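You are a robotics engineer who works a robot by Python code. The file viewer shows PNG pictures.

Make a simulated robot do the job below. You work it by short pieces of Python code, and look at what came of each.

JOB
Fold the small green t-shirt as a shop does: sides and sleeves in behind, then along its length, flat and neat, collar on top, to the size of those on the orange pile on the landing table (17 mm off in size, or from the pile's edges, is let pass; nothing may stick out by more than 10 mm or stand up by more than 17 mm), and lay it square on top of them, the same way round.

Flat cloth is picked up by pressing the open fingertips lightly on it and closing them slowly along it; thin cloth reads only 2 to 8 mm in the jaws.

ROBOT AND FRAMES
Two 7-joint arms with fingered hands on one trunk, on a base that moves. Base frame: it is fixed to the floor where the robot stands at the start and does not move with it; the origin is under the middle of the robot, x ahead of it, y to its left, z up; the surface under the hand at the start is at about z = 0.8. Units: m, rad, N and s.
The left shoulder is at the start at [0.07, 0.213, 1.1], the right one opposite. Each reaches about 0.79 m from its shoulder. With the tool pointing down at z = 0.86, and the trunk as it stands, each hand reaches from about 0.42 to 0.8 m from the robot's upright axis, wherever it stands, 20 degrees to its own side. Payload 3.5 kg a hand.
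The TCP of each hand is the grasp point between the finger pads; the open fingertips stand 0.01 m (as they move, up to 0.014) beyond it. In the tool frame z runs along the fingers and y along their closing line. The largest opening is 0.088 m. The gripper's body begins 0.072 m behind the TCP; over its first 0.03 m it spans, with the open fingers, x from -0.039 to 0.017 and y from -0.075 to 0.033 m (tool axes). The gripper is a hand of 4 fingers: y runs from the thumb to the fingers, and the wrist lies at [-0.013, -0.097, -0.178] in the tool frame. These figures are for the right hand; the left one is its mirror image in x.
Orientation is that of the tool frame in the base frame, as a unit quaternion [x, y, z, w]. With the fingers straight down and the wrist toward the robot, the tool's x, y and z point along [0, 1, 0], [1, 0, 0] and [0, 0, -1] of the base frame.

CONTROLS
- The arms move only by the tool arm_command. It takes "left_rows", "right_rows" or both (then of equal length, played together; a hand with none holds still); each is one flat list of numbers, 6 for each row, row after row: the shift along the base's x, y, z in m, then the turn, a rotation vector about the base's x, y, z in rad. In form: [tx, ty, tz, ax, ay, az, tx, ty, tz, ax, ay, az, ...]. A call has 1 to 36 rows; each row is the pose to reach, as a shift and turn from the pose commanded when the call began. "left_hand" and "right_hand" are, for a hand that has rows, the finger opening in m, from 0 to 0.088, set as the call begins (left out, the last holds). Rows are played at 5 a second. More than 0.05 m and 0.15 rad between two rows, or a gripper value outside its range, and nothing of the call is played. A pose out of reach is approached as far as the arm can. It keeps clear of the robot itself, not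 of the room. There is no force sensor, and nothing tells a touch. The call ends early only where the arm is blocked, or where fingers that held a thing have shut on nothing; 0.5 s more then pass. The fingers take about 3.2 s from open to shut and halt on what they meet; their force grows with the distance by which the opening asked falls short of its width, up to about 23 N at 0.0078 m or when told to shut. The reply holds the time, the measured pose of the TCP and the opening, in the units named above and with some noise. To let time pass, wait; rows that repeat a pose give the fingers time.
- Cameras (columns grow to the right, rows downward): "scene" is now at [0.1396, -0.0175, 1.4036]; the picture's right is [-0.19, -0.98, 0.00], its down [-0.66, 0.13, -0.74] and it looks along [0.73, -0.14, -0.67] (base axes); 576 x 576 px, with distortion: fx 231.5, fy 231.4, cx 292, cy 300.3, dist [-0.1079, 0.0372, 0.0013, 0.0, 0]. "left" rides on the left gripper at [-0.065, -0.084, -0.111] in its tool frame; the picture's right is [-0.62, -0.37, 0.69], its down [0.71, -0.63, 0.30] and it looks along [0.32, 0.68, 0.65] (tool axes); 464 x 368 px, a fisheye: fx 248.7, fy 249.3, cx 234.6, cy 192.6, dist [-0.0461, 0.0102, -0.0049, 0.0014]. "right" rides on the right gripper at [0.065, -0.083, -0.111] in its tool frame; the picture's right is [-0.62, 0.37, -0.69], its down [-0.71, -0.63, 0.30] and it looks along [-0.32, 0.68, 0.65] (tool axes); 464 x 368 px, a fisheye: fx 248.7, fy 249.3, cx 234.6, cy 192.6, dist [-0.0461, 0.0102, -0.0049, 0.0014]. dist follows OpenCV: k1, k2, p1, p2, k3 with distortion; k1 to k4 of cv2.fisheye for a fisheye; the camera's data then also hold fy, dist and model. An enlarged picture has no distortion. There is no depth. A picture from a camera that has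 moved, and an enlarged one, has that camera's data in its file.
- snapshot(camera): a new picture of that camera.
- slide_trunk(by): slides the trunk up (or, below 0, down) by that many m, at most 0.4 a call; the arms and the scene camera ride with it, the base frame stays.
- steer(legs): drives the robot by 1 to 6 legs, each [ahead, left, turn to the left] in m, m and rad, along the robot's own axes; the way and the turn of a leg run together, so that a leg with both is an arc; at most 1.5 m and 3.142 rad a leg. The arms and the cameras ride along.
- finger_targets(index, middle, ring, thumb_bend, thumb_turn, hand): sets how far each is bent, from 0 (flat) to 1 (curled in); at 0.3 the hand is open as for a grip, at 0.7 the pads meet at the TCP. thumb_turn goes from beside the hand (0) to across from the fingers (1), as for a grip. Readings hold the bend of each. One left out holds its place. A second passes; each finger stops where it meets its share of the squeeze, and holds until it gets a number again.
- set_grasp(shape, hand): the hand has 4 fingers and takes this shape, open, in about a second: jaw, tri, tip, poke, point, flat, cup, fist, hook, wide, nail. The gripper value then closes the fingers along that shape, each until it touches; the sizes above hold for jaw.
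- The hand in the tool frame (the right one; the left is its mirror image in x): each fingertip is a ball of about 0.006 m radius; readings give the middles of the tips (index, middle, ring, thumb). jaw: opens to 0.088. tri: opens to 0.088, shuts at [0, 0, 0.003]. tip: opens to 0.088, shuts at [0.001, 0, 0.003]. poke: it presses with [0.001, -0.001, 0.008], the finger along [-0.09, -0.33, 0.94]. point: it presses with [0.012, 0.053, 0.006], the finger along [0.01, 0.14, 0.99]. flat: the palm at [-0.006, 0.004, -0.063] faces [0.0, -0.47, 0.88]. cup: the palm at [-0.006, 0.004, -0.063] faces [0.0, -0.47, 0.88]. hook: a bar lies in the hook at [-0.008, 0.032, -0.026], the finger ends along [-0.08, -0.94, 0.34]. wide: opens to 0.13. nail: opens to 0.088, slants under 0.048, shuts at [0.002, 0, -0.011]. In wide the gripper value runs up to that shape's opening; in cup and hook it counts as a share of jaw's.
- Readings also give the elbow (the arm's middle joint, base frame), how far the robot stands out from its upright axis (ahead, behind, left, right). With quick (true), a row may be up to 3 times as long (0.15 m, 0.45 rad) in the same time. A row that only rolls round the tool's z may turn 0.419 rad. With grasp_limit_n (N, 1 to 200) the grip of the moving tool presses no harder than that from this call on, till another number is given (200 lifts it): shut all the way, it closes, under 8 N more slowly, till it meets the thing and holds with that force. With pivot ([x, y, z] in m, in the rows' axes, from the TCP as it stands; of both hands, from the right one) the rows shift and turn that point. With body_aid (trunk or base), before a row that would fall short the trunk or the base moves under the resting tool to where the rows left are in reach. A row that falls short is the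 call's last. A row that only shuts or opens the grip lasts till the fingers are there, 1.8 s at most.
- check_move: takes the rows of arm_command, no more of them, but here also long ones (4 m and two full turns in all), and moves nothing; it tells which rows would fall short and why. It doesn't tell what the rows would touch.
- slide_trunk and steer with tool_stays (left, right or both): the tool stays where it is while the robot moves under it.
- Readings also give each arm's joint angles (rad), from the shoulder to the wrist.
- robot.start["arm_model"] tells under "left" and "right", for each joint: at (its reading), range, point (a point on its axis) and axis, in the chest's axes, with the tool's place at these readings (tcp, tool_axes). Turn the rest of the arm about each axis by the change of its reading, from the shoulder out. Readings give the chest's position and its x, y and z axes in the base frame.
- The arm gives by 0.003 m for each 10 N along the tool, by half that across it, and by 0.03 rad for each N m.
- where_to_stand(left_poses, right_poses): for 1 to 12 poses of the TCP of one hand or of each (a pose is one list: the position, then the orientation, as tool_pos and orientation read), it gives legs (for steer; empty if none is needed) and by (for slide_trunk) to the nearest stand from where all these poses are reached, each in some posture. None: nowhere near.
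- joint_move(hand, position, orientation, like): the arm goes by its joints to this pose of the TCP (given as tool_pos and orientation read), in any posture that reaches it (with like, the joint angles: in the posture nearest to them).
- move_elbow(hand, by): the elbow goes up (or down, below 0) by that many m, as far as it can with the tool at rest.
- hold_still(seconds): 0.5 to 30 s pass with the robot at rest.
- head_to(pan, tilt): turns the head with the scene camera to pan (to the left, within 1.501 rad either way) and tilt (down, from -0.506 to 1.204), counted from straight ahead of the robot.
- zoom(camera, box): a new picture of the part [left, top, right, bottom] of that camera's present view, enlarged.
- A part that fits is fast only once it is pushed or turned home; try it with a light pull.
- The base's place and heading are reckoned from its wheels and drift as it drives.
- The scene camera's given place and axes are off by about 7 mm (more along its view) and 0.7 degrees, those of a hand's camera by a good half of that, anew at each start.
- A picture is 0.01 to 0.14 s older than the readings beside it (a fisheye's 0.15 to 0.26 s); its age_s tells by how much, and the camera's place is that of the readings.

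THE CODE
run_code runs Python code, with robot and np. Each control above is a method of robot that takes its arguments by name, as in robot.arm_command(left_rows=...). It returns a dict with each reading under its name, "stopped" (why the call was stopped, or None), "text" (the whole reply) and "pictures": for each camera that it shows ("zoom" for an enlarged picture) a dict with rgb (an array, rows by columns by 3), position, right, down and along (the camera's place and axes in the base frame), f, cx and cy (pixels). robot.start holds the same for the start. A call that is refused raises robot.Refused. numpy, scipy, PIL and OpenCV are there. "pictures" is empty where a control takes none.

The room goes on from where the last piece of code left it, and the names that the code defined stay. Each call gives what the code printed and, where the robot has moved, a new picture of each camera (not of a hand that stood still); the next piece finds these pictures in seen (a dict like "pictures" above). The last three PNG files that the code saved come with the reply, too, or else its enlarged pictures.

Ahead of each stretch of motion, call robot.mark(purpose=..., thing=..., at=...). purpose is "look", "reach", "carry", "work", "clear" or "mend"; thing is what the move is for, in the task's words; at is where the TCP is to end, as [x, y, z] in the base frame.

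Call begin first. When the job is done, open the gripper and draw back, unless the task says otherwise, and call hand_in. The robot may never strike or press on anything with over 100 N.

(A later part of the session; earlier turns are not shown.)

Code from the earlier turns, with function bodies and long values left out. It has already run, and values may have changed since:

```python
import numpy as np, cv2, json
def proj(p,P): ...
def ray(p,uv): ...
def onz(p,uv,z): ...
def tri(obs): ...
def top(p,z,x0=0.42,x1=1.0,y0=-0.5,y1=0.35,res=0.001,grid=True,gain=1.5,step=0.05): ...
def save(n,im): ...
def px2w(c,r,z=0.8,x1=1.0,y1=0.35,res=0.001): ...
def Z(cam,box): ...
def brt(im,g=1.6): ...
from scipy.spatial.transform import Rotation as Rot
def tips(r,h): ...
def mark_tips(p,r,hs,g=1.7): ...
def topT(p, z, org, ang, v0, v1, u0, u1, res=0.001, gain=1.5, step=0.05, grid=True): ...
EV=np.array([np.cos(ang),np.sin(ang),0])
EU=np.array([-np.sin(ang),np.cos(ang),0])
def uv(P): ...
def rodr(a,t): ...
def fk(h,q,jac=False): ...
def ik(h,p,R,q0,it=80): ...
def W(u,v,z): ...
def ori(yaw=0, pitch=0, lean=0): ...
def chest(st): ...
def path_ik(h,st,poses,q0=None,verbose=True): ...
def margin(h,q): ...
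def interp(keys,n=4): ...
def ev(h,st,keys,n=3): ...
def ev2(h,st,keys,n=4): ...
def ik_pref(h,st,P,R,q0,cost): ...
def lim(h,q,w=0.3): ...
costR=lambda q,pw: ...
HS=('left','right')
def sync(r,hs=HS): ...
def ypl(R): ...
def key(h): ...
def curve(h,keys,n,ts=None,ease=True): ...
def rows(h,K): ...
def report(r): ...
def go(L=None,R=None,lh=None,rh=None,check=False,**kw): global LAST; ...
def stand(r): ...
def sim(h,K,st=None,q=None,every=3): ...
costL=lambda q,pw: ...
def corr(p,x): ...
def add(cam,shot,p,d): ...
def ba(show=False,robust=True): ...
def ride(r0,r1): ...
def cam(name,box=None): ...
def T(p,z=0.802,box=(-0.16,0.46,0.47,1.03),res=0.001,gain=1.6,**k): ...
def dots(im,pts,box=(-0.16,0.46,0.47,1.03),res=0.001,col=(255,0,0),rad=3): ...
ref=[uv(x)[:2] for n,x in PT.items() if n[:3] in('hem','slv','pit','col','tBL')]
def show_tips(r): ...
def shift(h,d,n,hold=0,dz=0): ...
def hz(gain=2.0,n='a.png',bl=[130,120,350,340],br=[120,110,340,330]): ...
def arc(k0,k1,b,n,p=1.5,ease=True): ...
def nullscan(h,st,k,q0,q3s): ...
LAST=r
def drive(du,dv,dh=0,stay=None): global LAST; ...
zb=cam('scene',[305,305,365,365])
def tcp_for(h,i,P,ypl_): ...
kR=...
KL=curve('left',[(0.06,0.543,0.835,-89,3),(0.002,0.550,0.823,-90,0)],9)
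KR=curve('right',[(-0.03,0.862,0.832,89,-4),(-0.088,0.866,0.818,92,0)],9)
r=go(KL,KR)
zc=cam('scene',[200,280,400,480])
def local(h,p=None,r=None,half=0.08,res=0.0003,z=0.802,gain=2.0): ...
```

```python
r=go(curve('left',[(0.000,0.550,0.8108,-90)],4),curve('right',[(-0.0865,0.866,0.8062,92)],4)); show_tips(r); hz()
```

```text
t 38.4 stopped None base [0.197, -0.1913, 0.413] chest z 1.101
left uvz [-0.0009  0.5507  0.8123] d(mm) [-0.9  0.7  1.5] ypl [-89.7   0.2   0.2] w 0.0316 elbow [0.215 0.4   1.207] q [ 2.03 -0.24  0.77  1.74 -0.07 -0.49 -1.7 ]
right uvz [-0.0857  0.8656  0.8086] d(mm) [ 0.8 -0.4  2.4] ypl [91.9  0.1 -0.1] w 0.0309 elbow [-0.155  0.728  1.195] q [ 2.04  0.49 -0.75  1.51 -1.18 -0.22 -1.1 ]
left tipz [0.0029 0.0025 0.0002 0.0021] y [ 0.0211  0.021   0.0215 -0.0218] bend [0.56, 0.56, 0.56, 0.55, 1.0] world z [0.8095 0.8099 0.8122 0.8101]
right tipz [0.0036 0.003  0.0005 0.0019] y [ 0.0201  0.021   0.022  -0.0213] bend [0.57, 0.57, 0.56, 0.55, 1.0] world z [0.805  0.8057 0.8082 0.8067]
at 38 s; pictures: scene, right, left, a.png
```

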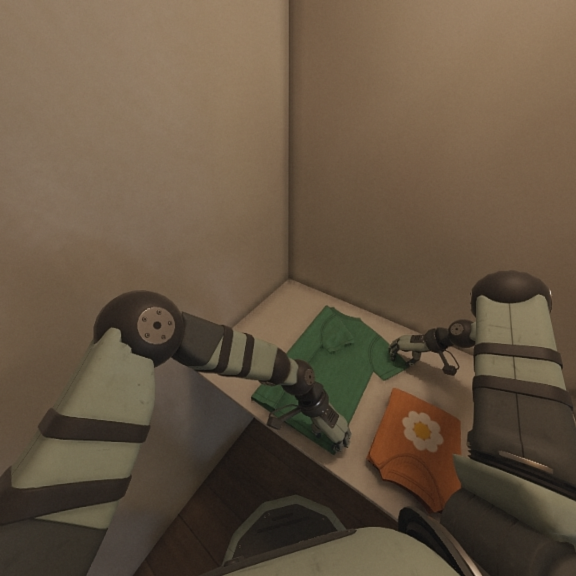

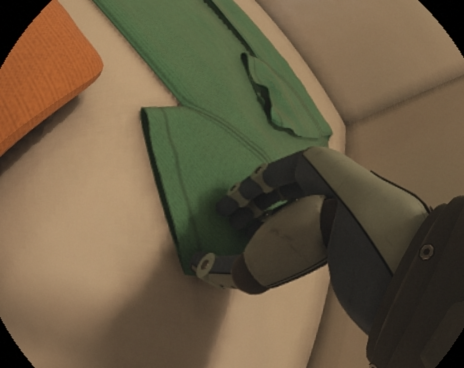

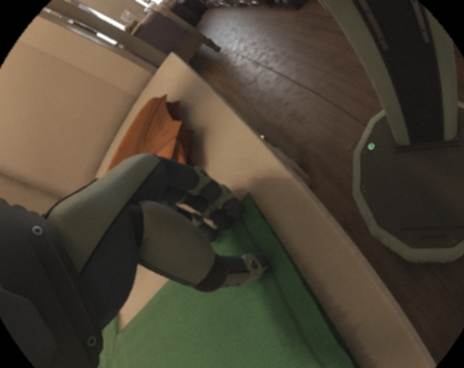

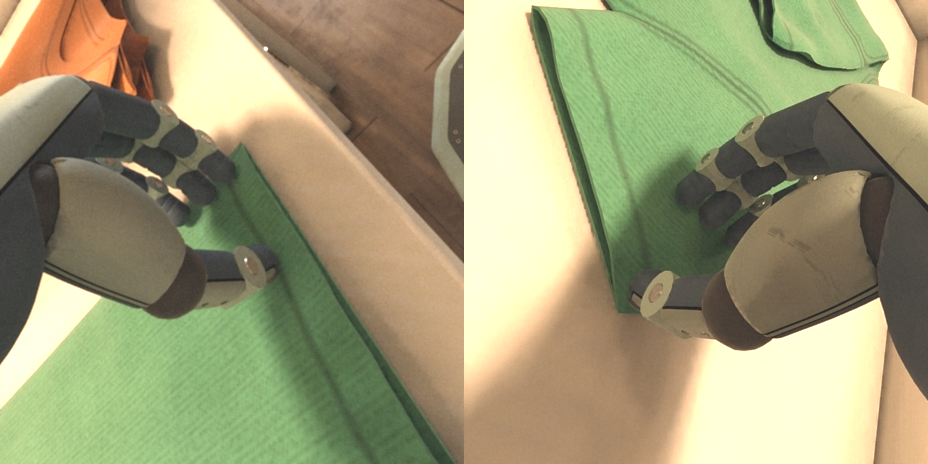

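```python
robot.mark(purpose='work',thing='pinch the right sleeve and right hem corner of the green t-shirt',at=[float(x) for x in W(-0.072,0.866,0.807)])
KL=shift('left',-0.013,5,2); KR=shift('right',0.014,5,2); KR[:,4]=1.5
r=go(KL,KR,lh=0.0,rh=0.0); show_tips(r); hz()
```

```text
t 40.2 stopped None base [0.197, -0.1913, 0.413] chest z 1.1008
left uvz [0.0104 0.5514 0.8138] d(mm) [-2.6  1.4  3. ] ypl [-89.7   0.5   0.1] w 0.0 elbow [0.22  0.397 1.208] q [ 2.03 -0.22  0.75  1.73 -0.08 -0.52 -1.72]
right uvz [-0.072   0.865   0.8091] d(mm) [ 0.5 -0.5  2.9] ypl [92.   1.3 -0. ] w 0.0 elbow [-0.152  0.728  1.194] q [ 2.04  0.48 -0.72  1.5  -1.17 -0.22 -1.08]
left tipz [ 0.0041  0.0047 -0.0005  0.0048] y [ 0.0044  0.001  -0.001  -0.0112] bend [0.68, 0.71, 0.72, 0.7, 1.0] world z [0.8097 0.8091 0.8143 0.8089]
right tipz [ 0.0036  0.0024 -0.0006  0.003 ] y [ 0.0018  0.0015 -0.0011 -0.0095] bend [0.71, 0.71, 0.72, 0.7, 1.0] world z [0.8055 0.8067 0.8097 0.8059]
at 41 s; pictures: scene, right, left, a.png
```

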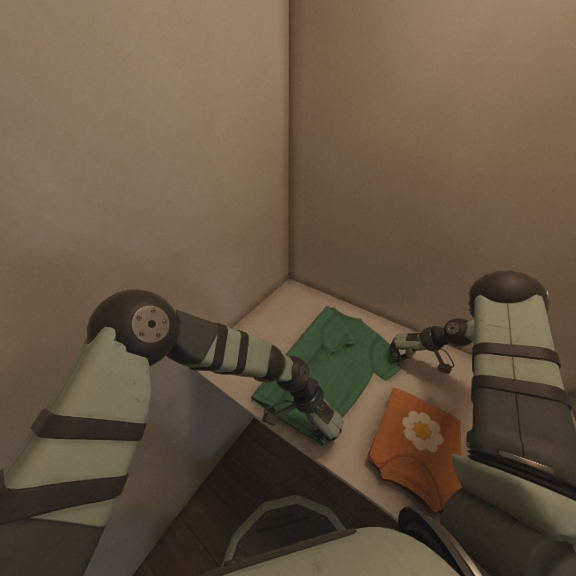

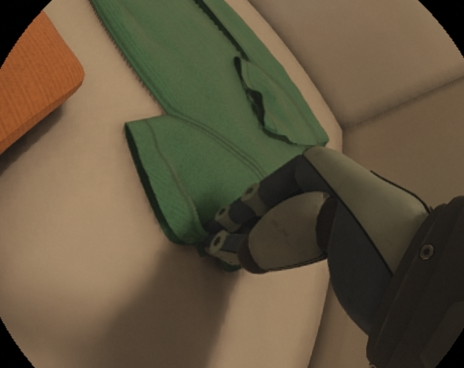

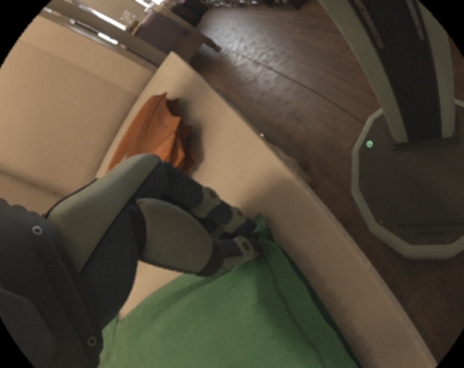

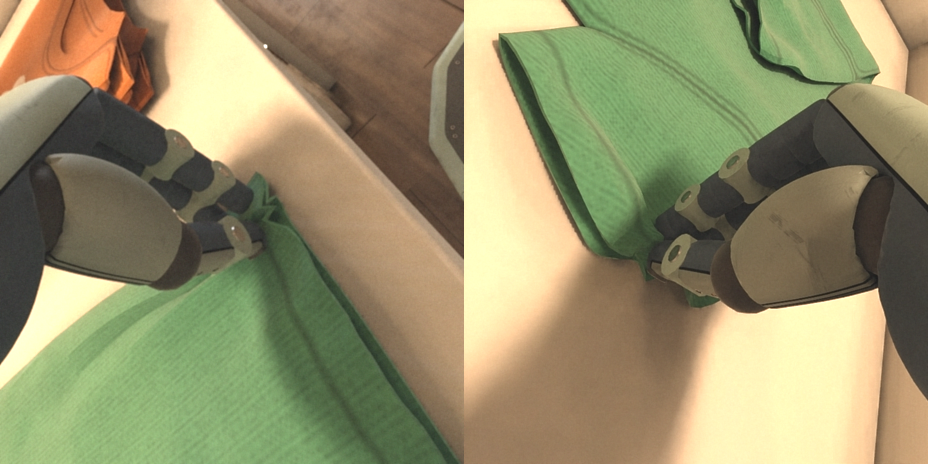

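```python
ts=[0,0.2,0.38,0.52,0.7,0.87,1]
kR=[(-0.043,0.866,0.848,91,0),(0.008,0.866,0.900,89,-4),(0.055,0.866,0.918,87,-8),(0.100,0.866,0.882,85,-12),(0.140,0.866,0.842,83,-15),(0.158,0.866,0.824,82,-17)]
kL=[(0.018,0.551,0.821,-90,2),(0.029,0.551,0.835,-90,8),(0.041,0.551,0.842,-90,13),(0.050,0.551,0.836,-90,19),(0.057,0.551,0.829,-90,23),(0.061,0.551,0.825,-90,25)]
KL=curve('left',kL,24,ts=ts); KR=curve('right',kR,24,ts=ts)
print((KR[:,0]+KR[:,2]-0.805).round(3)); print((KL[:,0]+KL[:,2]-0.811).round(3))
sim('left',KL,every=6); sim('right',KR,every=6); go(KL,KR,check=True);
```

```text
[-0.067 -0.06  -0.052 -0.04  -0.025 -0.008  0.014  0.044  0.076  0.106  0.135  0.161  0.176  0.178  0.177  0.177  0.178  0.177  0.177  0.177  0.177  0.177  0.177  0.177]
[0.014 0.015 0.017 0.019 0.022 0.026 0.031 0.038 0.046 0.054 0.063 0.07  0.074 0.075 0.075 0.075 0.075 0.075 0.075 0.075 0.075 0.075 0.075 0.075]
l 0 [  0.013   0.55    0.811 -90.      0.021   0.   ] e 0.0 q [ 2.03 -0.22  0.75  1.72 -0.08 -0.52 -1.72] elb [0.22 0.4  1.21] j5 [0.14 0.53 1.04]
l 6 [  0.019   0.551   0.823 -90.      2.605   0.   ] e 0.0 q [ 2.03 -0.18  0.75  1.72 -0.1  -0.56 -1.73] elb [0.23 0.39 1.21] j5 [0.16 0.53 1.05]
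l 12 [  0.043   0.551   0.842 -90.     14.296   0.   ] e 0.0 q [ 1.94 -0.01  0.73  1.67 -0.22 -0.72 -1.79] elb [0.28 0.37 1.19] j5 [0.22 0.52 1.03]
l 18 [  0.057   0.551   0.829 -90.     22.811   0.   ] e 0.0 q [ 1.8   0.06  0.72  1.58 -0.3  -0.84 -1.83] elb [0.3  0.36 1.15] j5 [0.25 0.51 0.99]
l 23 [  0.061   0.551   0.825 -90.     25.      0.   ] e 0.0 q [ 1.76  0.08  0.72  1.55 -0.32 -0.87 -1.84] elb [0.3  0.36 1.13] j5 [0.26 0.51 0.98]
r 0 [-0.071  0.866  0.809 91.962  1.484  0.   ] e 0.0 q [ 2.04  0.49 -0.72  1.49 -1.17 -0.22 -1.08] elb [-0.15  0.73  1.19] j5 [-0.22  0.87  1.03]
r 6 [-0.037  0.866  0.856 90.766 -0.414  0.   ] e 0.0 q [ 2.15  0.36 -0.74  1.54 -1.14 -0.26 -0.95] elb [-0.13  0.71  1.23] j5 [-0.18  0.87  1.08]
r 12 [ 0.065  0.866  0.915 86.557 -8.906  0.   ] e 0.0 q [ 2.22  0.11 -0.63  1.4  -0.98 -0.39 -0.53] elb [-0.07  0.66  1.26] j5 [-0.06  0.86  1.15]
r 18 [  0.138   0.866   0.844  83.096 -14.835   0.   ] e 0.0 q [ 1.97  0.04 -0.47  1.09 -0.79 -0.45 -0.31] elb [-0.03  0.67  1.19] j5 [0.04 0.86 1.09]
r 23 [  0.158   0.866   0.824  82.    -17.      0.   ] e 0.0 q [ 1.88  0.04 -0.42  0.95 -0.74 -0.52 -0.24] elb [-0.02  0.67  1.17] j5 [0.06 0.86 1.07]
every row is in reach
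left fingertips at the last pose, as now bent (base frame): [[0.528, -0.148, 0.822], [0.543, -0.151, 0.821], [0.557, -0.153, 0.824], [0.537, -0.139, 0.818]]
right fingertips at the last pose, as now bent (base frame): [[0.858, -0.167, 0.821], [0.872, -0.174, 0.821], [0.883, -0.182, 0.825], [0.861, -0.175, 0.824]]
at 41 s; pictures: scene
```

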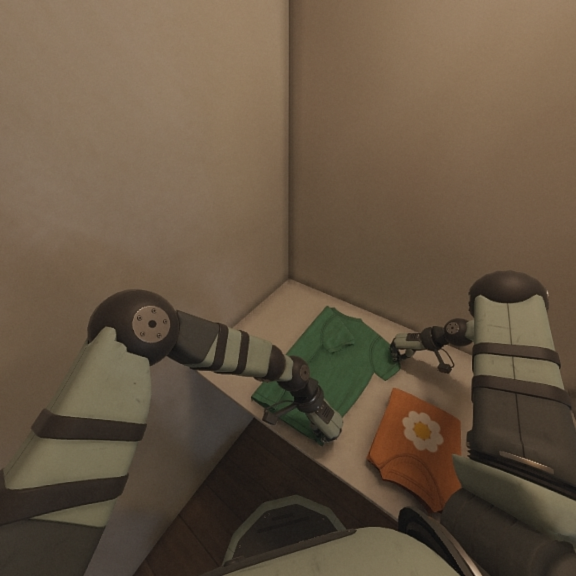

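```python
robot.mark(purpose='work',thing='fold the right side and sleeve of the green t-shirt in',at=[float(x) for x in W(0.158,0.866,0.824)])
r=go(KL[:19],KR[:19]); show_tips(r)
zc=cam('scene',[220,290,410,480]); save('a.png',brt(zc['rgb'],2)); save('b.png',dots(T(zc,0.805),ref))
save('c.png',np.hstack([local('left',half=0.12,res=0.0005,z=0.806),local('right',half=0.12,res=0.0005,z=0.803)]))
```

```text
t 45.3 stopped None base [0.197, -0.1913, 0.413] chest z 1.1008
left uvz [0.056  0.5519 0.8296] d(mm) [-0.7  0.9  0.2] ypl [-90.   22.9   0.1] w 0.0 elbow [0.298 0.359 1.148] q [ 1.81  0.06  0.71  1.59 -0.31 -0.83 -1.83]
right uvz [0.1387 0.8655 0.8443] d(mm) [ 0.5 -0.5  0.5] ypl [ 83.1 -14.6   0.1] w 0.0 elbow [-0.028  0.668  1.194] q [ 1.98  0.04 -0.46  1.11 -0.78 -0.45 -0.32]
left tipz [ 0.0043  0.0045 -0.0005  0.003 ] y [ 0.0036 -0.0005 -0.001  -0.0078] bend [0.69, 0.71, 0.72, 0.7, 1.0] world z [0.827  0.8253 0.8297 0.8238]
right tipz [ 0.0027  0.0036 -0.0006  0.0018] y [ 0.0018  0.0029 -0.0011 -0.0046] bend [0.71, 0.71, 0.72, 0.7, 1.0] world z [0.8412 0.8401 0.8451 0.8437]
at 46 s; pictures: scene, right, left, a.png, b.png, c.png
```

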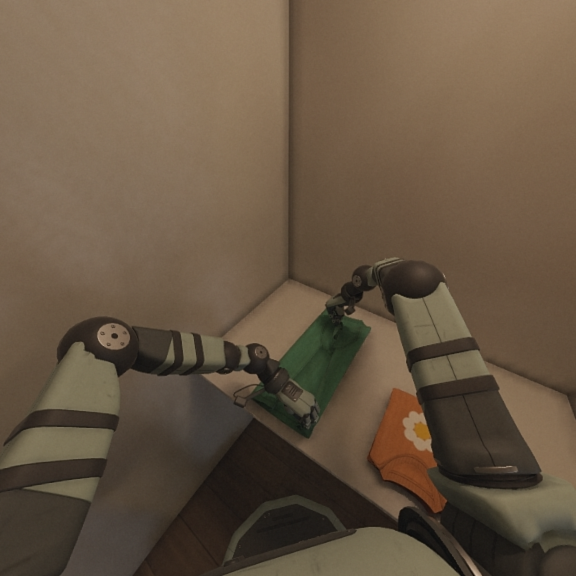

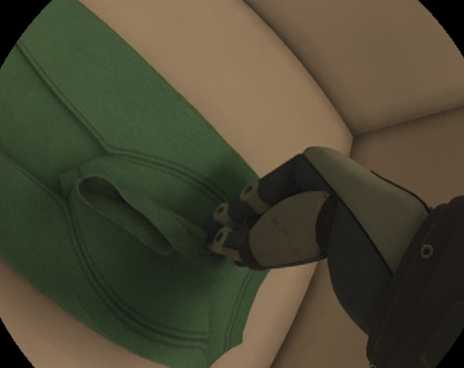

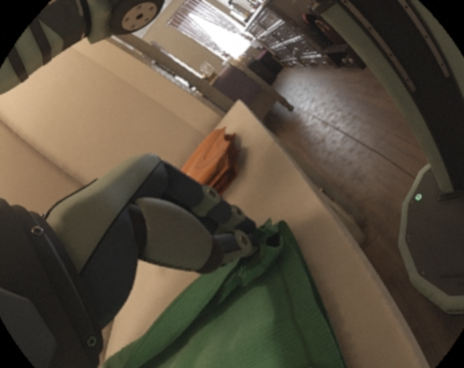

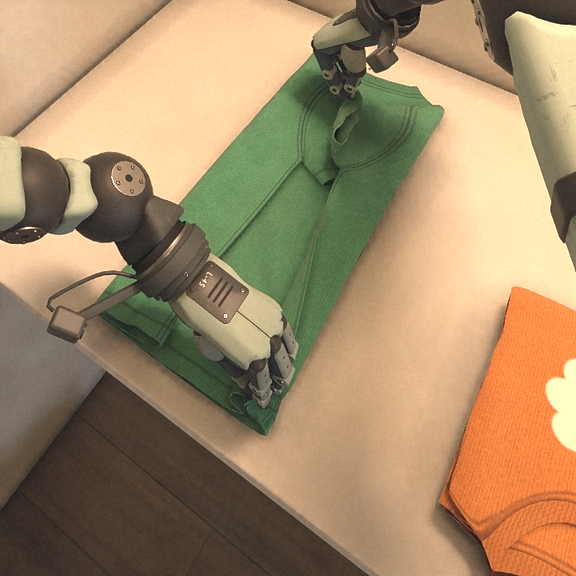

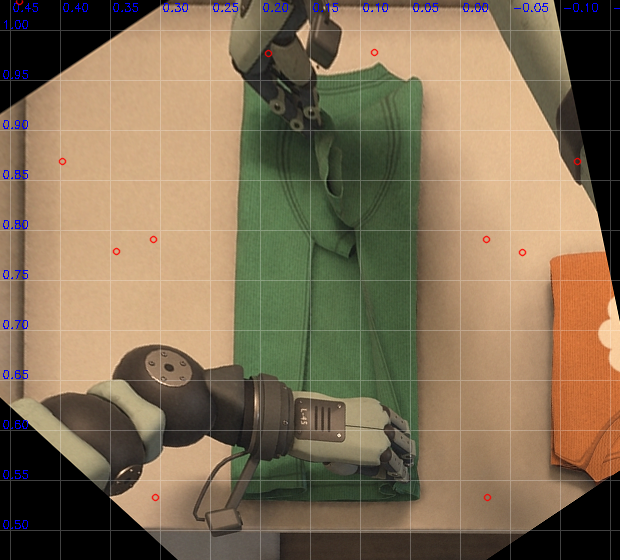

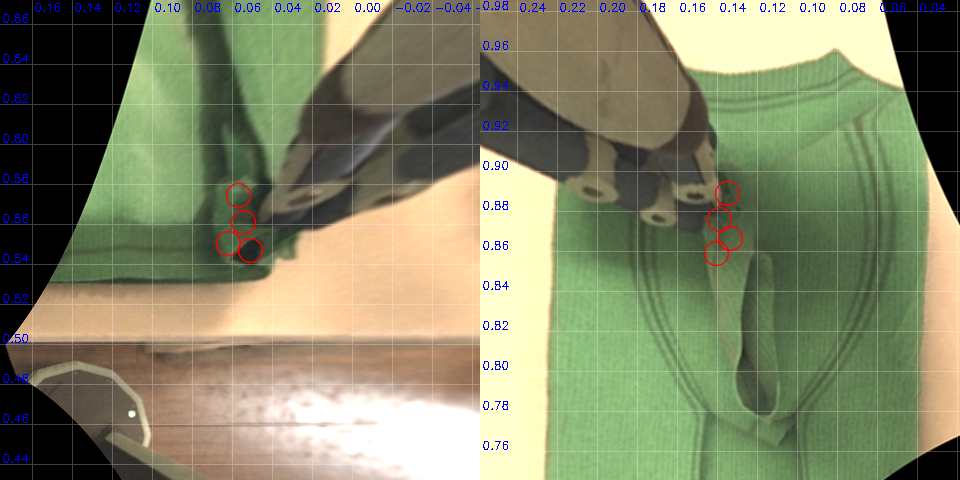

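```python
KL=curve('left',[(0.082,0.550,0.826,-90,25)],6); KR=curve('right',[(0.165,0.862,0.825,82,-17)],6)
r=go(KL,KR)
zc=cam('scene',[220,290,410,480]); save('a.png',brt(zc['rgb'],2)); B=(0.0,0.28,0.49,1.0); save('b.png',T(zc,0.805,B,0.0006,step=0.02))
save('c.png',np.hstack([local('left',half=0.12,res=0.0005,z=0.806),local('right',half=0.12,res=0.0005,z=0.803)]))
```

```text
t 51.2 stopped None base [0.197, -0.1913, 0.413] chest z 1.1008
left uvz [0.0816 0.5509 0.826 ] d(mm) [-0.4  0.9  0. ] ypl [-90.1  24.8   0.1] w 0.0 elbow [0.31  0.35  1.137] q [ 1.77  0.11  0.69  1.53 -0.34 -0.92 -1.85]
right uvz [0.165  0.8617 0.8253] d(mm) [-0.  -0.3  0.3] ypl [ 82.1 -16.9  -0. ] w 0.0 elbow [-0.018  0.669  1.167] q [ 1.89  0.02 -0.4   0.96 -0.72 -0.52 -0.24]
at 51 s; pictures: scene, right, left, a.png, b.png, c.png
```

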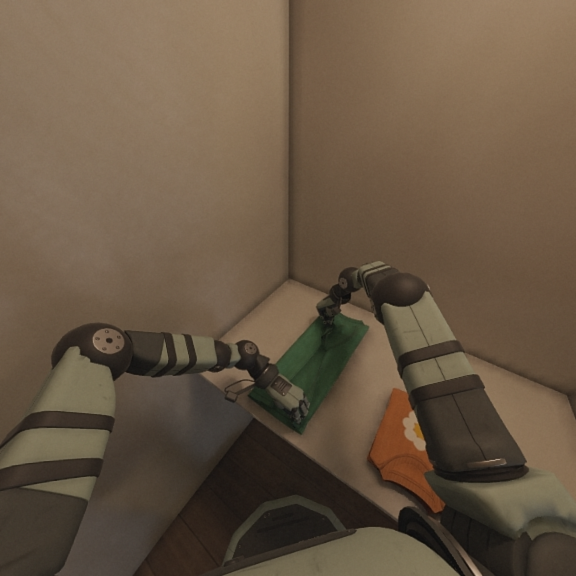

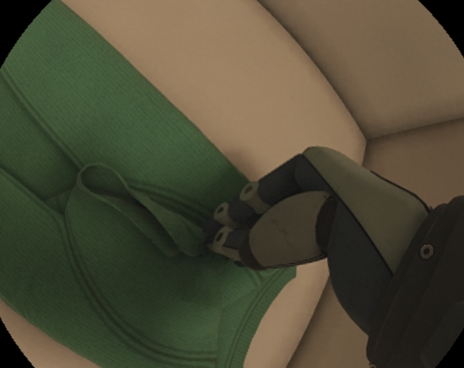

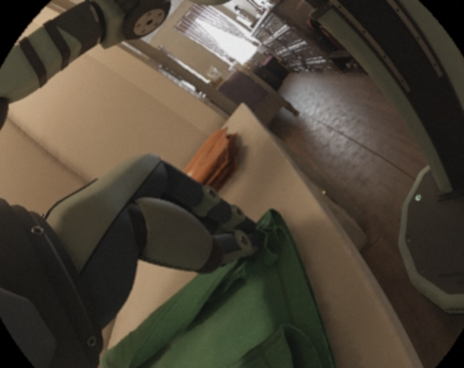

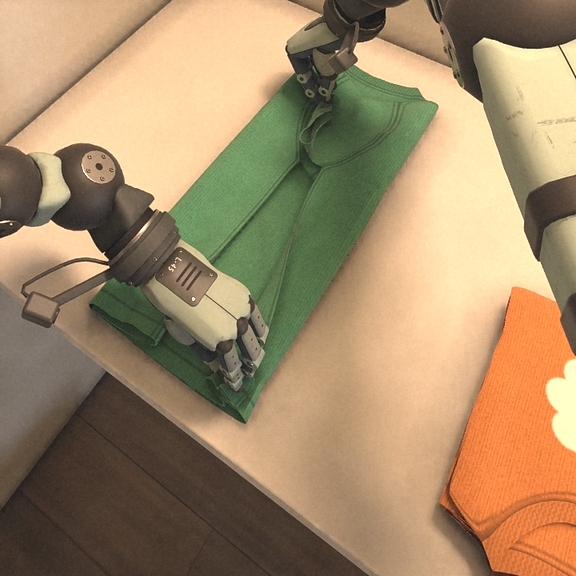

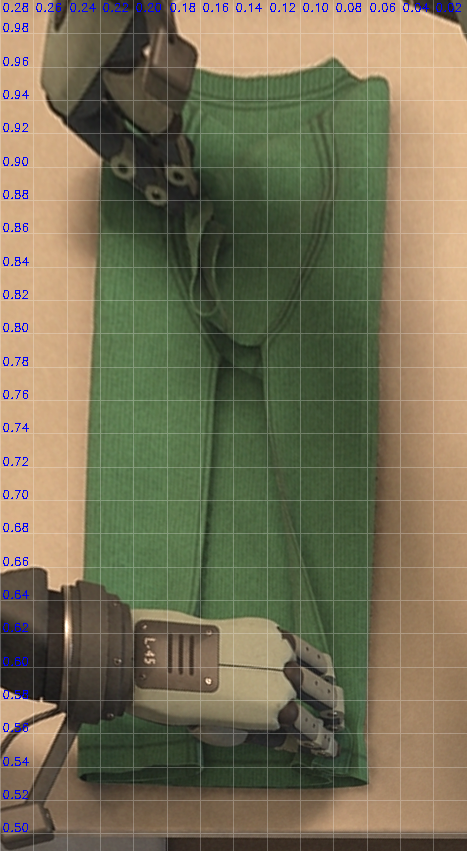

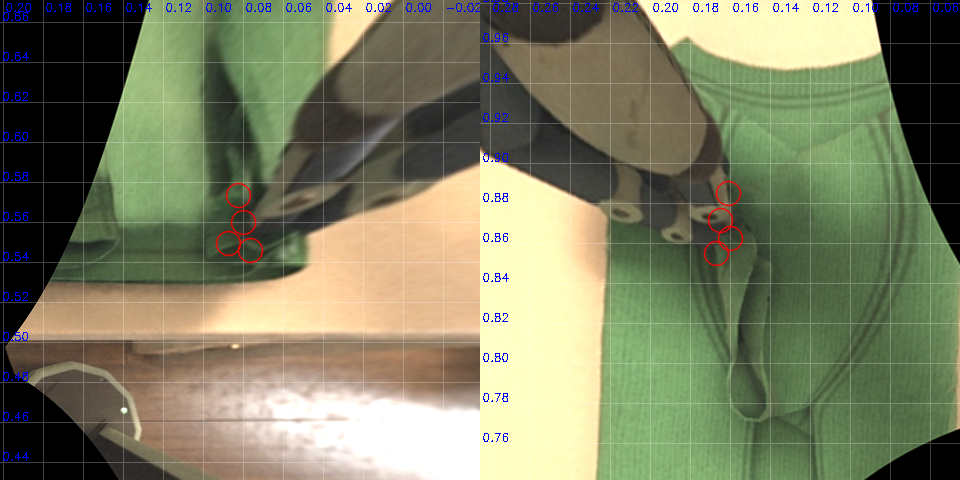

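```python
robot.mark(purpose='clear',thing='let go of the right flap of the green t-shirt',at=[float(x) for x in W(0.181,0.862,0.829)])
r=go(curve('left',[(0.097,0.550,0.830,-90,8)],6,ease=False),curve('right',[(0.181,0.862,0.829,82,-6)],6,ease=False),lh=0.03,rh=0.03)
za=cam('scene',[275,380,335,440]); zb=cam('scene',[300,300,360,360]); zl=cam('left',[180,150,340,310]); zr=cam('right',[90,130,270,310])
save('a.png',np.hstack([brt(za['rgb'],2.2),brt(zb['rgb'],2.2)])); save('b.png',np.hstack([brt(zl['rgb'],2),brt(zr['rgb'],2)]))
save('c.png',np.hstack([local('left',half=0.08,res=0.0003,z=0.812),local('right',half=0.08,res=0.0003,z=0.808)]))
for h in HS: print(uv(tips(LAST,h)).round(4).tolist())
```

```text
t 52.9 stopped None base [0.197, -0.1913, 0.413] chest z 1.1009
left uvz [0.0977 0.5507 0.8295] d(mm) [ 0.7  0.7 -0.5] ypl [-90.    7.8   0.1] w 0.0292 elbow [0.279 0.36  1.198] q [ 1.99  0.01  0.64  1.65 -0.17 -0.76 -1.87]
right uvz [0.1814 0.8614 0.8292] d(mm) [ 0.4 -0.6  0.2] ypl [82.  -5.9 -0. ] w 0.0306 elbow [-0.023  0.67   1.179] q [ 1.93  0.04 -0.39  1.09 -0.74 -0.29 -0.31]
[[0.0761, 0.5458, 0.8292], [0.0763, 0.5599, 0.8293], [0.0764, 0.574, 0.8329], [0.12, 0.5507, 0.8251]]
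[[0.202, 0.86, 0.8234], [0.201, 0.8733, 0.8241], [0.1987, 0.8877, 0.8275], [0.1596, 0.8583, 0.8293]]
at 53 s; pictures: scene, right, left, a.png, b.png, c.png
```

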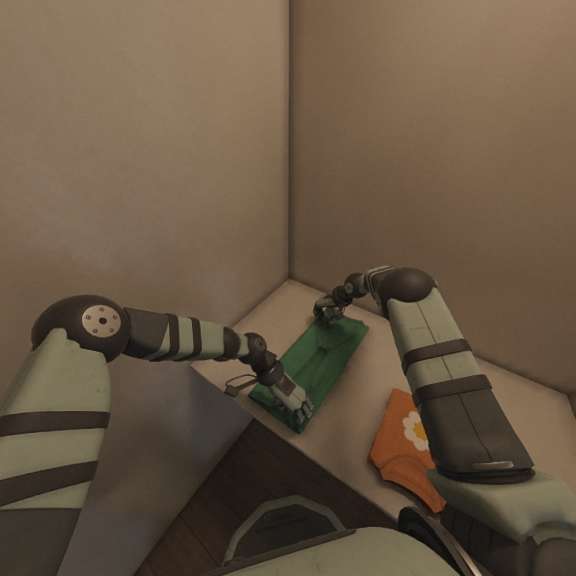

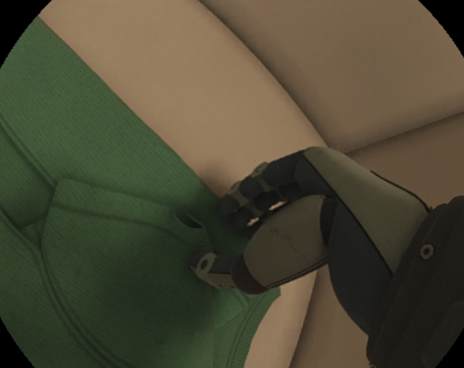

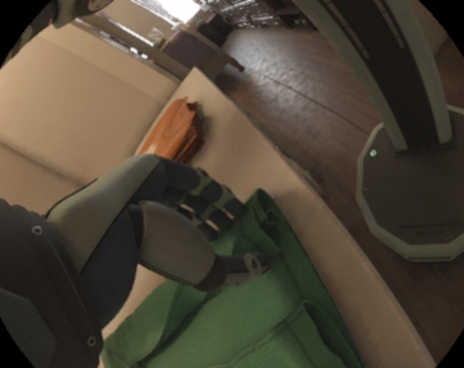

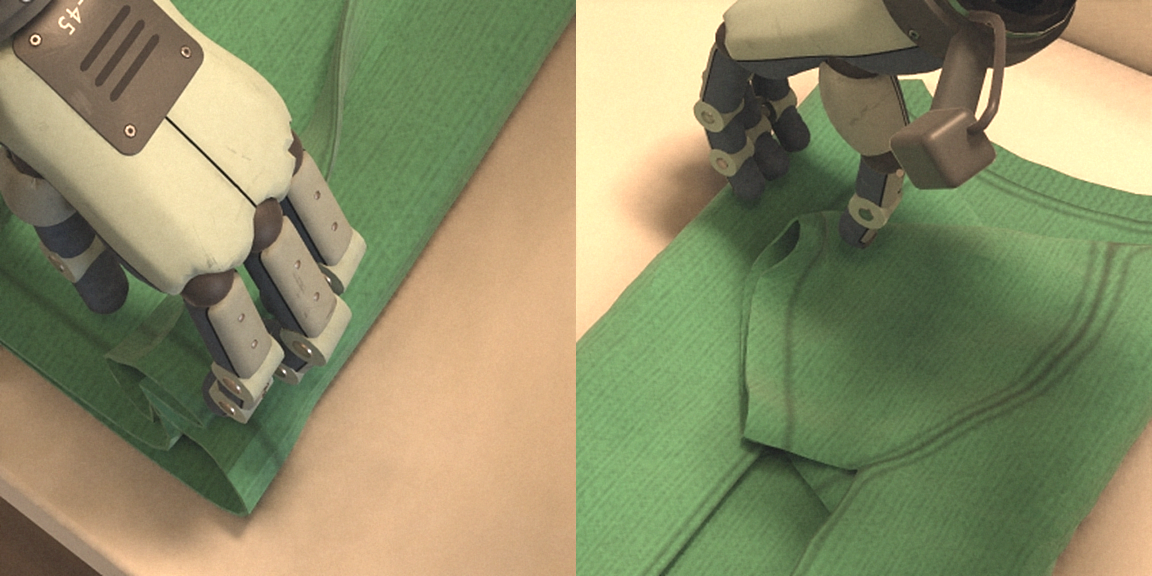

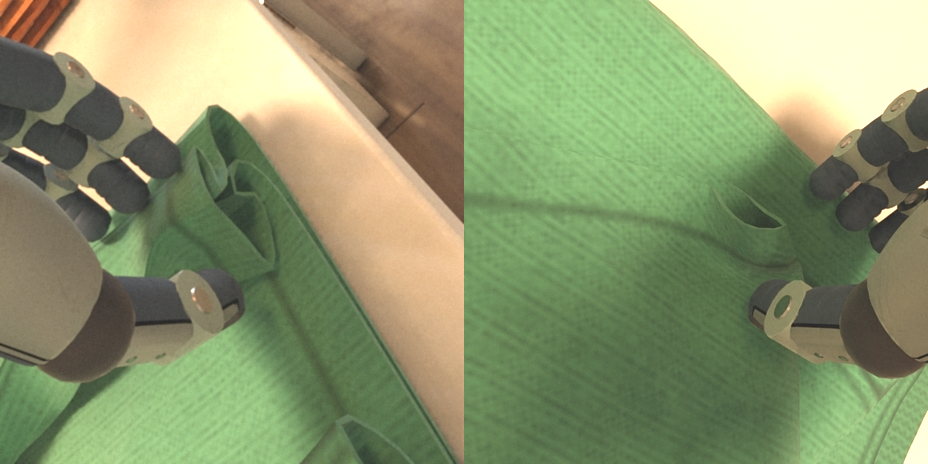

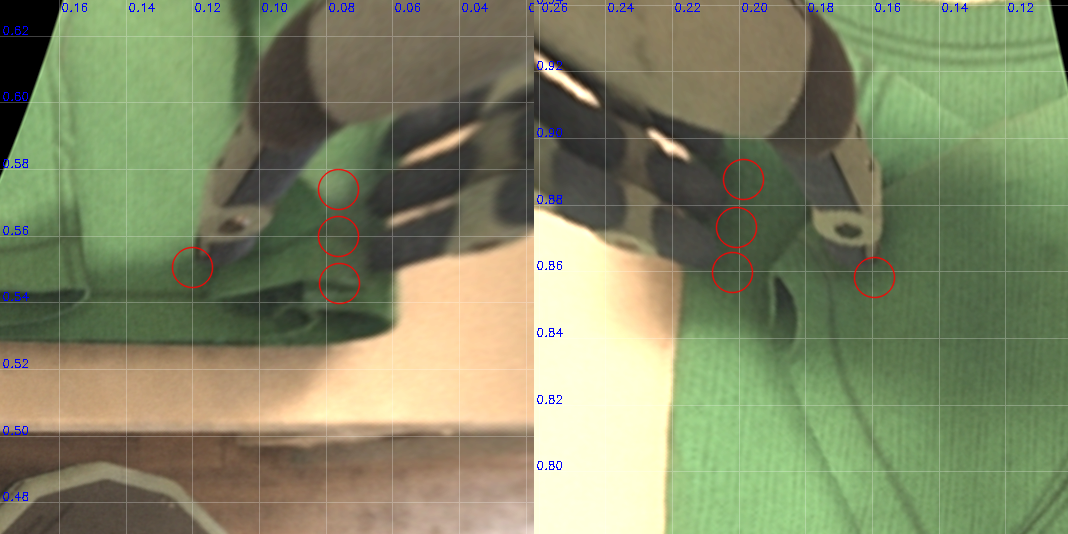

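```python
def simst(h,k,st0,st1,q,n=8,pr=True):
    for t in np.linspace(0,1,n+1)[1:]:
        st=np.array(st0)*(1-t)+np.array(st1)*t
        q,e,pw=path_ik(h,st,[(W(*k[:3]),ori(*k[3:6]))],q,False)[0]
    if pr: print(h[0],'after drive e',round(e,3),'q',q.round(2),'elb',pw[3].round(2),'j5',pw[4].round(2))
    return q
def lin(a,b,n=6):
    a=np.array(list(a)+[0]*(6-len(a)),float); b=np.array(list(b)+[0]*(6-len(b)),float); return np.array([a+(b-a)*t for t in np.linspace(0,1,n+1)[1:]])
st0=stand(LAST)
for stB,stC in (((0.03,0.27,8,1.1),(0.0,0.03,8,1.1)),((0.0,0.28,12,1.1),(-0.02,0.03,8,1.1)),((0.03,0.28,15,1.1),(-0.02,0.03,8,1.1))):
  print('=====',stB)
  for h,pre,pick,sg in (('left',(0.21,0.75,0.90,-17,0,0),(0.195,0.935,0.815,-17,0,0),1),('right',(0.075,0.90,0.88,13,0,0),(0.073,0.93,0.81,13,0,0),-1)):
    q=sim(h,lin(key(h),pre,10),st0,every=20)[:]
    q=simst(h,pre,st0,stB,q)
    q=sim(h,lin(pre,pick),stB,q,every=20)
    ap=(pick[0]+0.006,0.75,0.985,pick[3],15,0); q=sim(h,lin(pick,ap),stB,q,every=20)
    q=simst(h,ap,stB,stC,q)
    en=(pick[0]+0.012,0.575,0.83,pick[3],45,0); q=sim(h,lin(ap,en),stC,q,every=20)
```

```text
51  0.7   2.04  0.53  0.17 -0.59] elb [0.41 0.5  1.26] j5 [0.27 0.63 1.14]
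l 0 [  0.208   0.781   0.886 -17.      0.      0.   ] e 0.0 q [ 2.22  0.45  0.7   1.9   0.49  0.14 -0.63] elb [0.39 0.52 1.25] j5 [0.26 0.66 1.13]
l 5 [  0.195   0.935   0.815 -17.      0.      0.   ] e 0.0 q [ 1.76  0.09  0.69  0.94  0.36 -0.23 -0.79] elb [0.3  0.6  1.13] j5 [0.24 0.79 1.04]
l 0 [  0.196   0.904   0.843 -17.      2.5     0.   ] e 0.0 q [ 1.9   0.22  0.72  1.26  0.37 -0.06 -0.76] elb [0.34 0.58 1.17] j5 [0.25 0.76 1.07]
l 5 [  0.201   0.75    0.985 -17.     15.      0.   ] e 0.0 q [ 2.48  0.64  0.75  2.21  0.52  0.32 -0.57] elb [0.43 0.45 1.28] j5 [0.28 0.58 1.19]
l after drive e 0.0 q [ 1.97  0.2   0.76  0.89  0.31 -0.3  -0.85] elb [0.3  0.34 1.19] j5 [0.26 0.55 1.16]
l 0 [  0.202   0.721   0.959 -17.     20.      0.   ] e 0.0 q [ 2.01  0.36  0.77  1.24  0.22 -0.02 -0.87] elb [0.34 0.32 1.2 ] j5 [0.28 0.52 1.13]
l 5 [  0.207   0.575   0.83  -17.     45.      0.   ] e 0.0 q [ 1.59  0.69  0.53  1.83 -0.98  0.6  -1.72] elb [0.43 0.28 1.08] j5 [0.33 0.35 0.89]
r 0 [ 0.17   0.866  0.834 75.1   -5.4    0.   ] e 0.0 q [ 1.98  0.03 -0.4   1.19 -0.69 -0.23 -0.26] elb [-0.02  0.66  1.19] j5 [0.04 0.84 1.07]
r 9 [ 0.075  0.9    0.88  13.     0.     0.   ] e 0.0 q [ 2.25 -0.13 -0.38  1.68 -0.07 -0.04  0.54] elb [-0.01  0.61  1.27] j5 [0.03 0.76 1.11]
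r after drive e 0.0 q [ 2.21 -0.37  0.03  1.38 -0.01 -0.17  0.3 ] elb [-0.03  0.59  1.24] j5 [0.03 0.76 1.11]
r 0 [ 0.075  0.905  0.868 13.     0.     0.   ] e 0.0 q [ 2.17 -0.37  0.02  1.35 -0.01 -0.16  0.3 ] elb [-0.03  0.59  1.23] j5 [0.03 0.76 1.1 ]
r 5 [ 0.073  0.93   0.81  13.     0.     0.   ] e 0.0 q [ 1.94 -0.35 -0.03  1.14  0.01 -0.16  0.27] elb [-0.03  0.62  1.17] j5 [0.02 0.79 1.04]
r 0 [ 0.074  0.9    0.839 13.     2.5    0.   ] e 0.0 q [ 2.12 -0.37  0.05  1.39  0.04 -0.03  0.29] elb [-0.03  0.6   1.22] j5 [0.03 0.75 1.07]
r 5 [ 0.079  0.75   0.985 13.    15.     0.   ] e 0.0 q [ 2.89 -0.37  0.51  2.17  0.27  0.22  0.53] elb [-0.04  0.44  1.35] j5 [0.03 0.57 1.19]
r after drive e 0.0 q [ 2.16 -0.31  0.12  1.    0.14 -0.24  0.17] elb [-0.07  0.36  1.23] j5 [0.02 0.55 1.16]
r 0 [ 0.08   0.721  0.959 13.    20.     0.   ] e 0.0 q [ 2.24 -0.35  0.16  1.28  0.19  0.05  0.24] elb [-0.06  0.34  1.25] j5 [0.02 0.52 1.14]
r 5 [ 0.085  0.575  0.83  13.    45.     0.   ] e 0.005 q [ 1.74 -0.37  0.59  1.65  1.44  1.17  0.93] elb [-0.04  0.38  1.12] j5 [0.08 0.36 0.93]
===== (0.0, 0.28, 12, 1.1)
l 0 [  0.108   0.57    0.837 -82.7     7.2     0.   ] e 0.0 q [ 1.98  0.03  0.67  1.61 -0.15 -0.73 -1.78] elb [0.28 0.35 1.2 ] j5 [0.25 0.52 1.05]
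l 9 [  0.21   0.75   0.9  -17.     0.     0.  ] e 0.0 q [ 1.96 -0.15  0.82  1.07  0.29 -0.45 -0.97] elb [0.24 0.39 1.19] j5 [0.24 0.6  1.12]
l after drive e 0.0 q [ 2.29  0.51  0.7   2.02  0.48  0.13 -0.67] elb [0.39 0.49 1.26] j5 [0.27 0.63 1.14]
l 0 [  0.208   0.781   0.886 -17.      0.      0.   ] e 0.0 q [ 2.21  0.45  0.7   1.88  0.45  0.1  -0.7 ] elb [0.38 0.51 1.24] j5 [0.26 0.66 1.12]
l 5 [  0.195   0.935   0.815 -17.      0.      0.   ] e 0.0 q [ 1.74  0.06  0.69  0.89  0.34 -0.27 -0.83] elb [0.28 0.59 1.13] j5 [0.24 0.79 1.04]
l 0 [  0.196   0.904   0.843 -17.      2.5     0.   ] e 0.0 q [ 1.89  0.2   0.72  1.23  0.34 -0.1  -0.81] elb [0.32 0.57 1.17] j5 [0.25 0.76 1.07]
l 5 [  0.201   0.75    0.985 -17.     15.      0.   ] e 0.0 q [ 2.47  0.67  0.75  2.19  0.46  0.27 -0.67] elb [0.42 0.43 1.28] j5 [0.28 0.58 1.19]
l after drive e 0.0 q [ 1.97  0.24  0.75  0.88  0.29 -0.33 -0.87] elb [0.29 0.34 1.19] j5 [0.26 0.55 1.16]
l 0 [  0.202   0.721   0.959 -17.     20.      0.   ] e 0.0 q [ 2.01  0.4   0.76  1.22  0.2  -0.05 -0.9 ] elb [0.33 0.31 1.2 ] j5 [0.27 0.52 1.13]
l 5 [  0.207   0.575   0.83  -17.     45.      0.   ] e 0.0 q [ 1.59  0.75  0.55  1.81 -0.95  0.53 -1.71] elb [0.42 0.27 1.08] j5 [0.33 0.34 0.89]
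r 0 [ 0.17   0.866  0.834 75.1   -5.4    0.   ] e 0.0 q [ 1.98  0.03 -0.4   1.19 -0.69 -0.23 -0.26] elb [-0.02  0.66  1.19] j5 [0.04 0.84 1.07]
r 9 [ 0.075  0.9    0.88  13.     0.     0.   ] e 0.0 q [ 2.25 -0.13 -0.38  1.68 -0.07 -0.04  0.54] elb [-0.01  0.61  1.27] j5 [0.03 0.76 1.11]
r after drive e 0.0 q [ 2.24 -0.37  0.05  1.44  0.03 -0.15  0.35] elb [-0.04  0.6   1.25] j5 [0.03 0.76 1.11]
r 0 [ 0.075  0.905  0.868 13.     0.     0.   ] e 0.0 q [ 2.2  -0.37  0.03  1.41  0.03 -0.14  0.35] elb [-0.04  0.6   1.24] j5 [0.03 0.76 1.1 ]
r 5 [ 0.073  0.93   0.81  13.     0.     0.   ] e 0.0 q [ 1.98 -0.35 -0.02  1.22  0.05 -0.13  0.32] elb [-0.04  0.63  1.18] j5 [0.02 0.79 1.04]
r 0 [ 0.074  0.9    0.839 13.     2.5    0.   ] e 0.0 q [ 2.15 -0.37  0.06  1.45  0.09 -0.01  0.35] elb [-0.04  0.61  1.22] j5 [0.03 0.76 1.07]
r 5 [ 0.079  0.75   0.985 13.    15.     0.   ] e 0.0 q [ 2.89 -0.37  0.57  2.18  0.38  0.18  0.62] elb [-0.06  0.45  1.35] j5 [0.03 0.57 1.18]
r after drive e 0.0 q [ 2.12 -0.34  0.14  0.91  0.19 -0.28  0.16] elb [-0.08  0.36  1.22] j5 [0.02 0.55 1.16]
r 0 [ 0.08   0.721  0.959 13.    20.     0.   ] e 0.0 q [ 2.21 -0.37  0.19  1.21  0.24  0.01  0.23] elb [-0.08  0.35  1.24] j5 [0.02 0.52 1.13]
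r 5 [ 0.085  0.575  0.83  13.    45.     0.   ] e 0.002 q [ 1.71 -0.37  0.65  1.58  1.44  1.18  0.84] elb [-0.06  0.38  1.11] j5 [0.07 0.36 0.94]
===== (0.03, 0.28, 15, 1.1)
l 0 [  0.108   0.57    0.837 -82.7     7.2     0.   ] e 0.0 q [ 1.98  0.03  0.67  1.61 -0.15 -0.73 -1.78] elb [0.28 0.35 1.2 ] j5 [0.25 0.52 1.05]
l 9 [  0.21   0.75   0.9  -17.     0.     0.  ] e 0.0 q [ 1.96 -0.15  0.82  1.07  0.29 -0.45 -0.97] elb [0.24 0.39 1.19] j5 [0.24 0.6  1.12]
l after drive e 0.0 q [ 2.25  0.37  0.78  1.97  0.5   0.14 -0.59] elb [0.4  0.49 1.26] j5 [0.27 0.63 1.14]
l 0 [  0.208   0.781   0.886 -17.      0.      0.   ] e 0.0 q [ 2.17  0.31  0.77  1.83  0.47  0.1  -0.63] elb [0.39 0.51 1.24] j5 [0.26 0.66 1.12]
l 5 [  0.195   0.935   0.815 -17.      0.      0.   ] e 0.0 q [ 1.7  -0.09  0.7   0.75  0.36 -0.32 -0.81] elb [0.28 0.59 1.11] j5 [0.24 0.79 1.04]
l 0 [  0.196   0.904   0.843 -17.      2.5     0.   ] e 0.0 q [ 1.86  0.06  0.76  1.14  0.37 -0.12 -0.77] elb [0.33 0.57 1.16] j5 [0.25 0.76 1.07]
l 5 [  0.201   0.75    0.985 -17.     15.      0.   ] e 0.0 q [ 2.41  0.51  0.84  2.14  0.48  0.3  -0.58] elb [0.43 0.45 1.28] j5 [0.28 0.58 1.19]
l after drive e 0.0 q [ 1.97  0.24  0.76  0.88  0.3  -0.33 -0.88] elb [0.29 0.34 1.19] j5 [0.26 0.55 1.16]
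l 0 [  0.202   0.721   0.959 -17.     20.      0.   ] e 0.0 q [ 2.    0.4   0.77  1.22  0.21 -0.05 -0.91] elb [0.33 0.31 1.2 ] j5 [0.27 0.52 1.13]
l 5 [  0.207   0.575   0.83  -17.     45.      0.   ] e 0.0 q [ 1.59  0.76  0.56  1.82 -0.94  0.53 -1.71] elb [0.42 0.27 1.08] j5 [0.33 0.34 0.89]
r 0 [ 0.17   0.866  0.834 75.1   -5.4    0.   ] e 0.0 q [ 1.98  0.03 -0.4   1.19 -0.69 -0.23 -0.26] elb [-0.02  0.66  1.19] j5 [0.04 0.84 1.07]
r 9 [ 0.075  0.9    0.88  13.     0.     0.   ] e 0.0 q [ 2.25 -0.13 -0.38  1.68 -0.07 -0.04  0.54] elb [-0.01  0.61  1.27] j5 [0.03 0.76 1.11]
r after drive e 0.0 q [ 2.28 -0.37 -0.13  1.58 -0.13 -0.06  0.4 ] elb [0.   0.59 1.26] j5 [0.03 0.76 1.11]
r 0 [ 0.075  0.905  0.868 13.     0.     0.   ] e 0.0 q [ 2.24 -0.37 -0.14  1.55 -0.13 -0.05  0.4 ] elb [0.   0.6  1.25] j5 [0.03 0.77 1.1 ]
r 5 [ 0.073  0.93   0.81  13.     0.     0.   ] e 0.0 q [ 2.02 -0.33 -0.18  1.37 -0.09 -0.02  0.38] elb [-0.    0.63  1.2 ] j5 [0.03 0.8  1.04]
r 0 [ 0.074  0.9    0.839 13.     2.5    0.   ] e 0.0 q [ 2.18 -0.37 -0.11  1.59 -0.07  0.08  0.4 ] elb [0.01 0.61 1.23] j5 [0.03 0.76 1.07]
r 5 [ 0.079  0.75   0.985 13.    15.     0.   ] e 0.0 q [ 2.94 -0.33  0.46  2.31  0.3   0.26  0.6 ] elb [-0.03  0.45  1.36] j5 [0.04 0.57 1.19]
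r after drive e 0.0 q [ 2.12 -0.35  0.12  0.92  0.17 -0.29  0.18] elb [-0.08  0.36  1.22] j5 [0.02 0.55 1.16]
r 0 [ 0.08   0.721  0.959 13.    20.     0.   ] e 0.0 q [ 2.21 -0.37  0.19  1.21  0.23  0.01  0.24] elb [-0.08  0.35  1.24] j5 [0.02 0.52 1.13]
r 5 [ 0.085  0.575  0.83  13.    45.     0.   ] e 0.002 q [ 1.71 -0.37  0.65  1.58  1.44  1.18  0.84] elb [-0.06  0.38  1.11] j5 [0.07 0.36 0.94]
at 53 s; pictures: none, as the robot has not moved
```

```python
def pit(y,l,deg,ax=-2.0):
    a=np.radians(ax); axis=-(np.cos(a)*EU-np.sin(a)*EV)
    return list(ypl(Rot.from_rotvec(axis*np.radians(deg)).as_matrix()@ori(y,0,l)))
print(pit(0,0,30),pit(-20,-6,45),pit(16,6,45))
def run(h,q,st,K):
    o=path_ik(h,st,[(W(*k[:3]),ori(*k[3:6])) for k in K],q,False); return o
def trial(h,q3,stB,stC,pe=45,pr=False):
    y,l,u=(-20,-6,0.193) if h=='left' else (16,6,0.072)
    pick=(u,0.935,0.812,y,0,l); ap=[u+0.006,0.75,0.985]+pit(y,l,15); en=[u+0.012,0.575,0.83]+pit(y,l,pe)
    q,e,pw=ik_pref(h,stB,W(*pick[:3]),ori(*pick[3:]),np.array([1.8,0,q3,1.1,0,0,0]),lambda q,pw: np.r_[5*(q[2]-q3)])
    O=[(q,e,pw)]+run(h,q,stB,lin(pick,ap))
    for t in np.linspace(0,1,6)[1:]: O+=run(h,O[-1][0],np.array(stB)*(1-t)+np.array(stC)*t,[ap])
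    O+=run(h,O[-1][0],stC,lin(ap,en))
    if pr:
        for i in (0,6,11,17): print('   ',O[i][0].round(2),O[i][2][3].round(2),O[i][2][4].round(2))
    return np.round([max(o[1] for o in O),min(margin(h,o[0]) for o in O),min(o[0][3] for o in O),max(o[2][3][0] for o in O),max(o[2][4][0] for o in O)],2)
for stB,stC in (((0.06,0.28,8,1.17),(0.06,0.03,8,1.17)),((0.04,0.29,10,1.17),(0.03,0.02,12,1.17)),((0.08,0.28,5,1.15),(0.06,0.02,8,1.15))):
    print(stB,stC)
    for q3 in (-0.2,0.0,0.2,0.4): print(' L',q3,trial('left',q3,stB,stC))
    for q3 in (-0.3,0.3,0.6,0.9,1.3): print(' R',q3,trial('right',q3,stB,stC))
```

```text
[np.float64(-0.2677733322031611), np.float64(29.984884238321516), np.float64(-0.9998476796931173)] [np.float64(-19.113468540530295), np.float64(42.80624838371318), np.float64(8.244534484632132)] [np.float64(15.113468540530306), np.float64(42.80624838371318), np.float64(-8.24453448463212)]
(0.06, 0.28, 8, 1.17) (0.06, 0.03, 8, 1.17)
 L -0.2 [0.   0.03 0.71 0.27 0.31]
 L 0.0 [0.   0.03 0.75 0.28 0.31]
 L 0.2 [0.   0.2  0.77 0.32 0.33]
 L 0.4 [0.   0.22 0.78 0.38 0.34]
 R -0.3 [ 0.    0.03  1.1  -0.    0.08]
 R 0.3 [ 0.    0.24  1.11 -0.06  0.05]
 R 0.6 [ 0.    0.25  1.1  -0.09  0.03]
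 R 0.9 [ 0.    0.26  1.07 -0.09  0.02]
 R 1.3 [ 0.    0.03  1.03 -0.09  0.02]
(0.04, 0.29, 10, 1.17) (0.03, 0.02, 12, 1.17)
 L -0.2 [0.   0.03 0.25 0.27 0.31]
 L 0.0 [0.   0.09 0.39 0.27 0.31]
 L 0.2 [0.   0.28 0.47 0.32 0.33]
 L 0.4 [0.   0.27 0.49 0.38 0.33]
 R -0.3 [ 0.    0.03  1.14 -0.01  0.08]
 R 0.3 [ 0.    0.22  1.13 -0.07  0.06]
 R 0.6 [ 0.    0.23  1.1  -0.1   0.03]
 R 0.9 [ 0.    0.21  1.06 -0.11  0.03]
 R 1.3 [ 0.    0.04  1.04 -0.11  0.03]
(0.08, 0.28, 5, 1.15) (0.06, 0.02, 8, 1.15)
 L -0.2 [0.   0.03 0.67 0.27 0.31]
 L 0.0 [0.   0.05 0.71 0.28 0.31]
 L 0.2 [0.   0.24 0.74 0.33 0.33]
 L 0.4 [0.   0.24 0.75 0.39 0.34]
 R -0.3 [0.   0.03 1.1  0.   0.08]
 R 0.3 [ 0.    0.23  1.1  -0.06  0.05]
 R 0.6 [ 0.    0.24  1.07 -0.1   0.02]
 R 0.9 [ 0.    0.25  1.03 -0.1   0.02]
 R 1.3 [ 0.    0.03  0.98 -0.11  0.02]
at 53 s; pictures: none, as the robot has not moved
```

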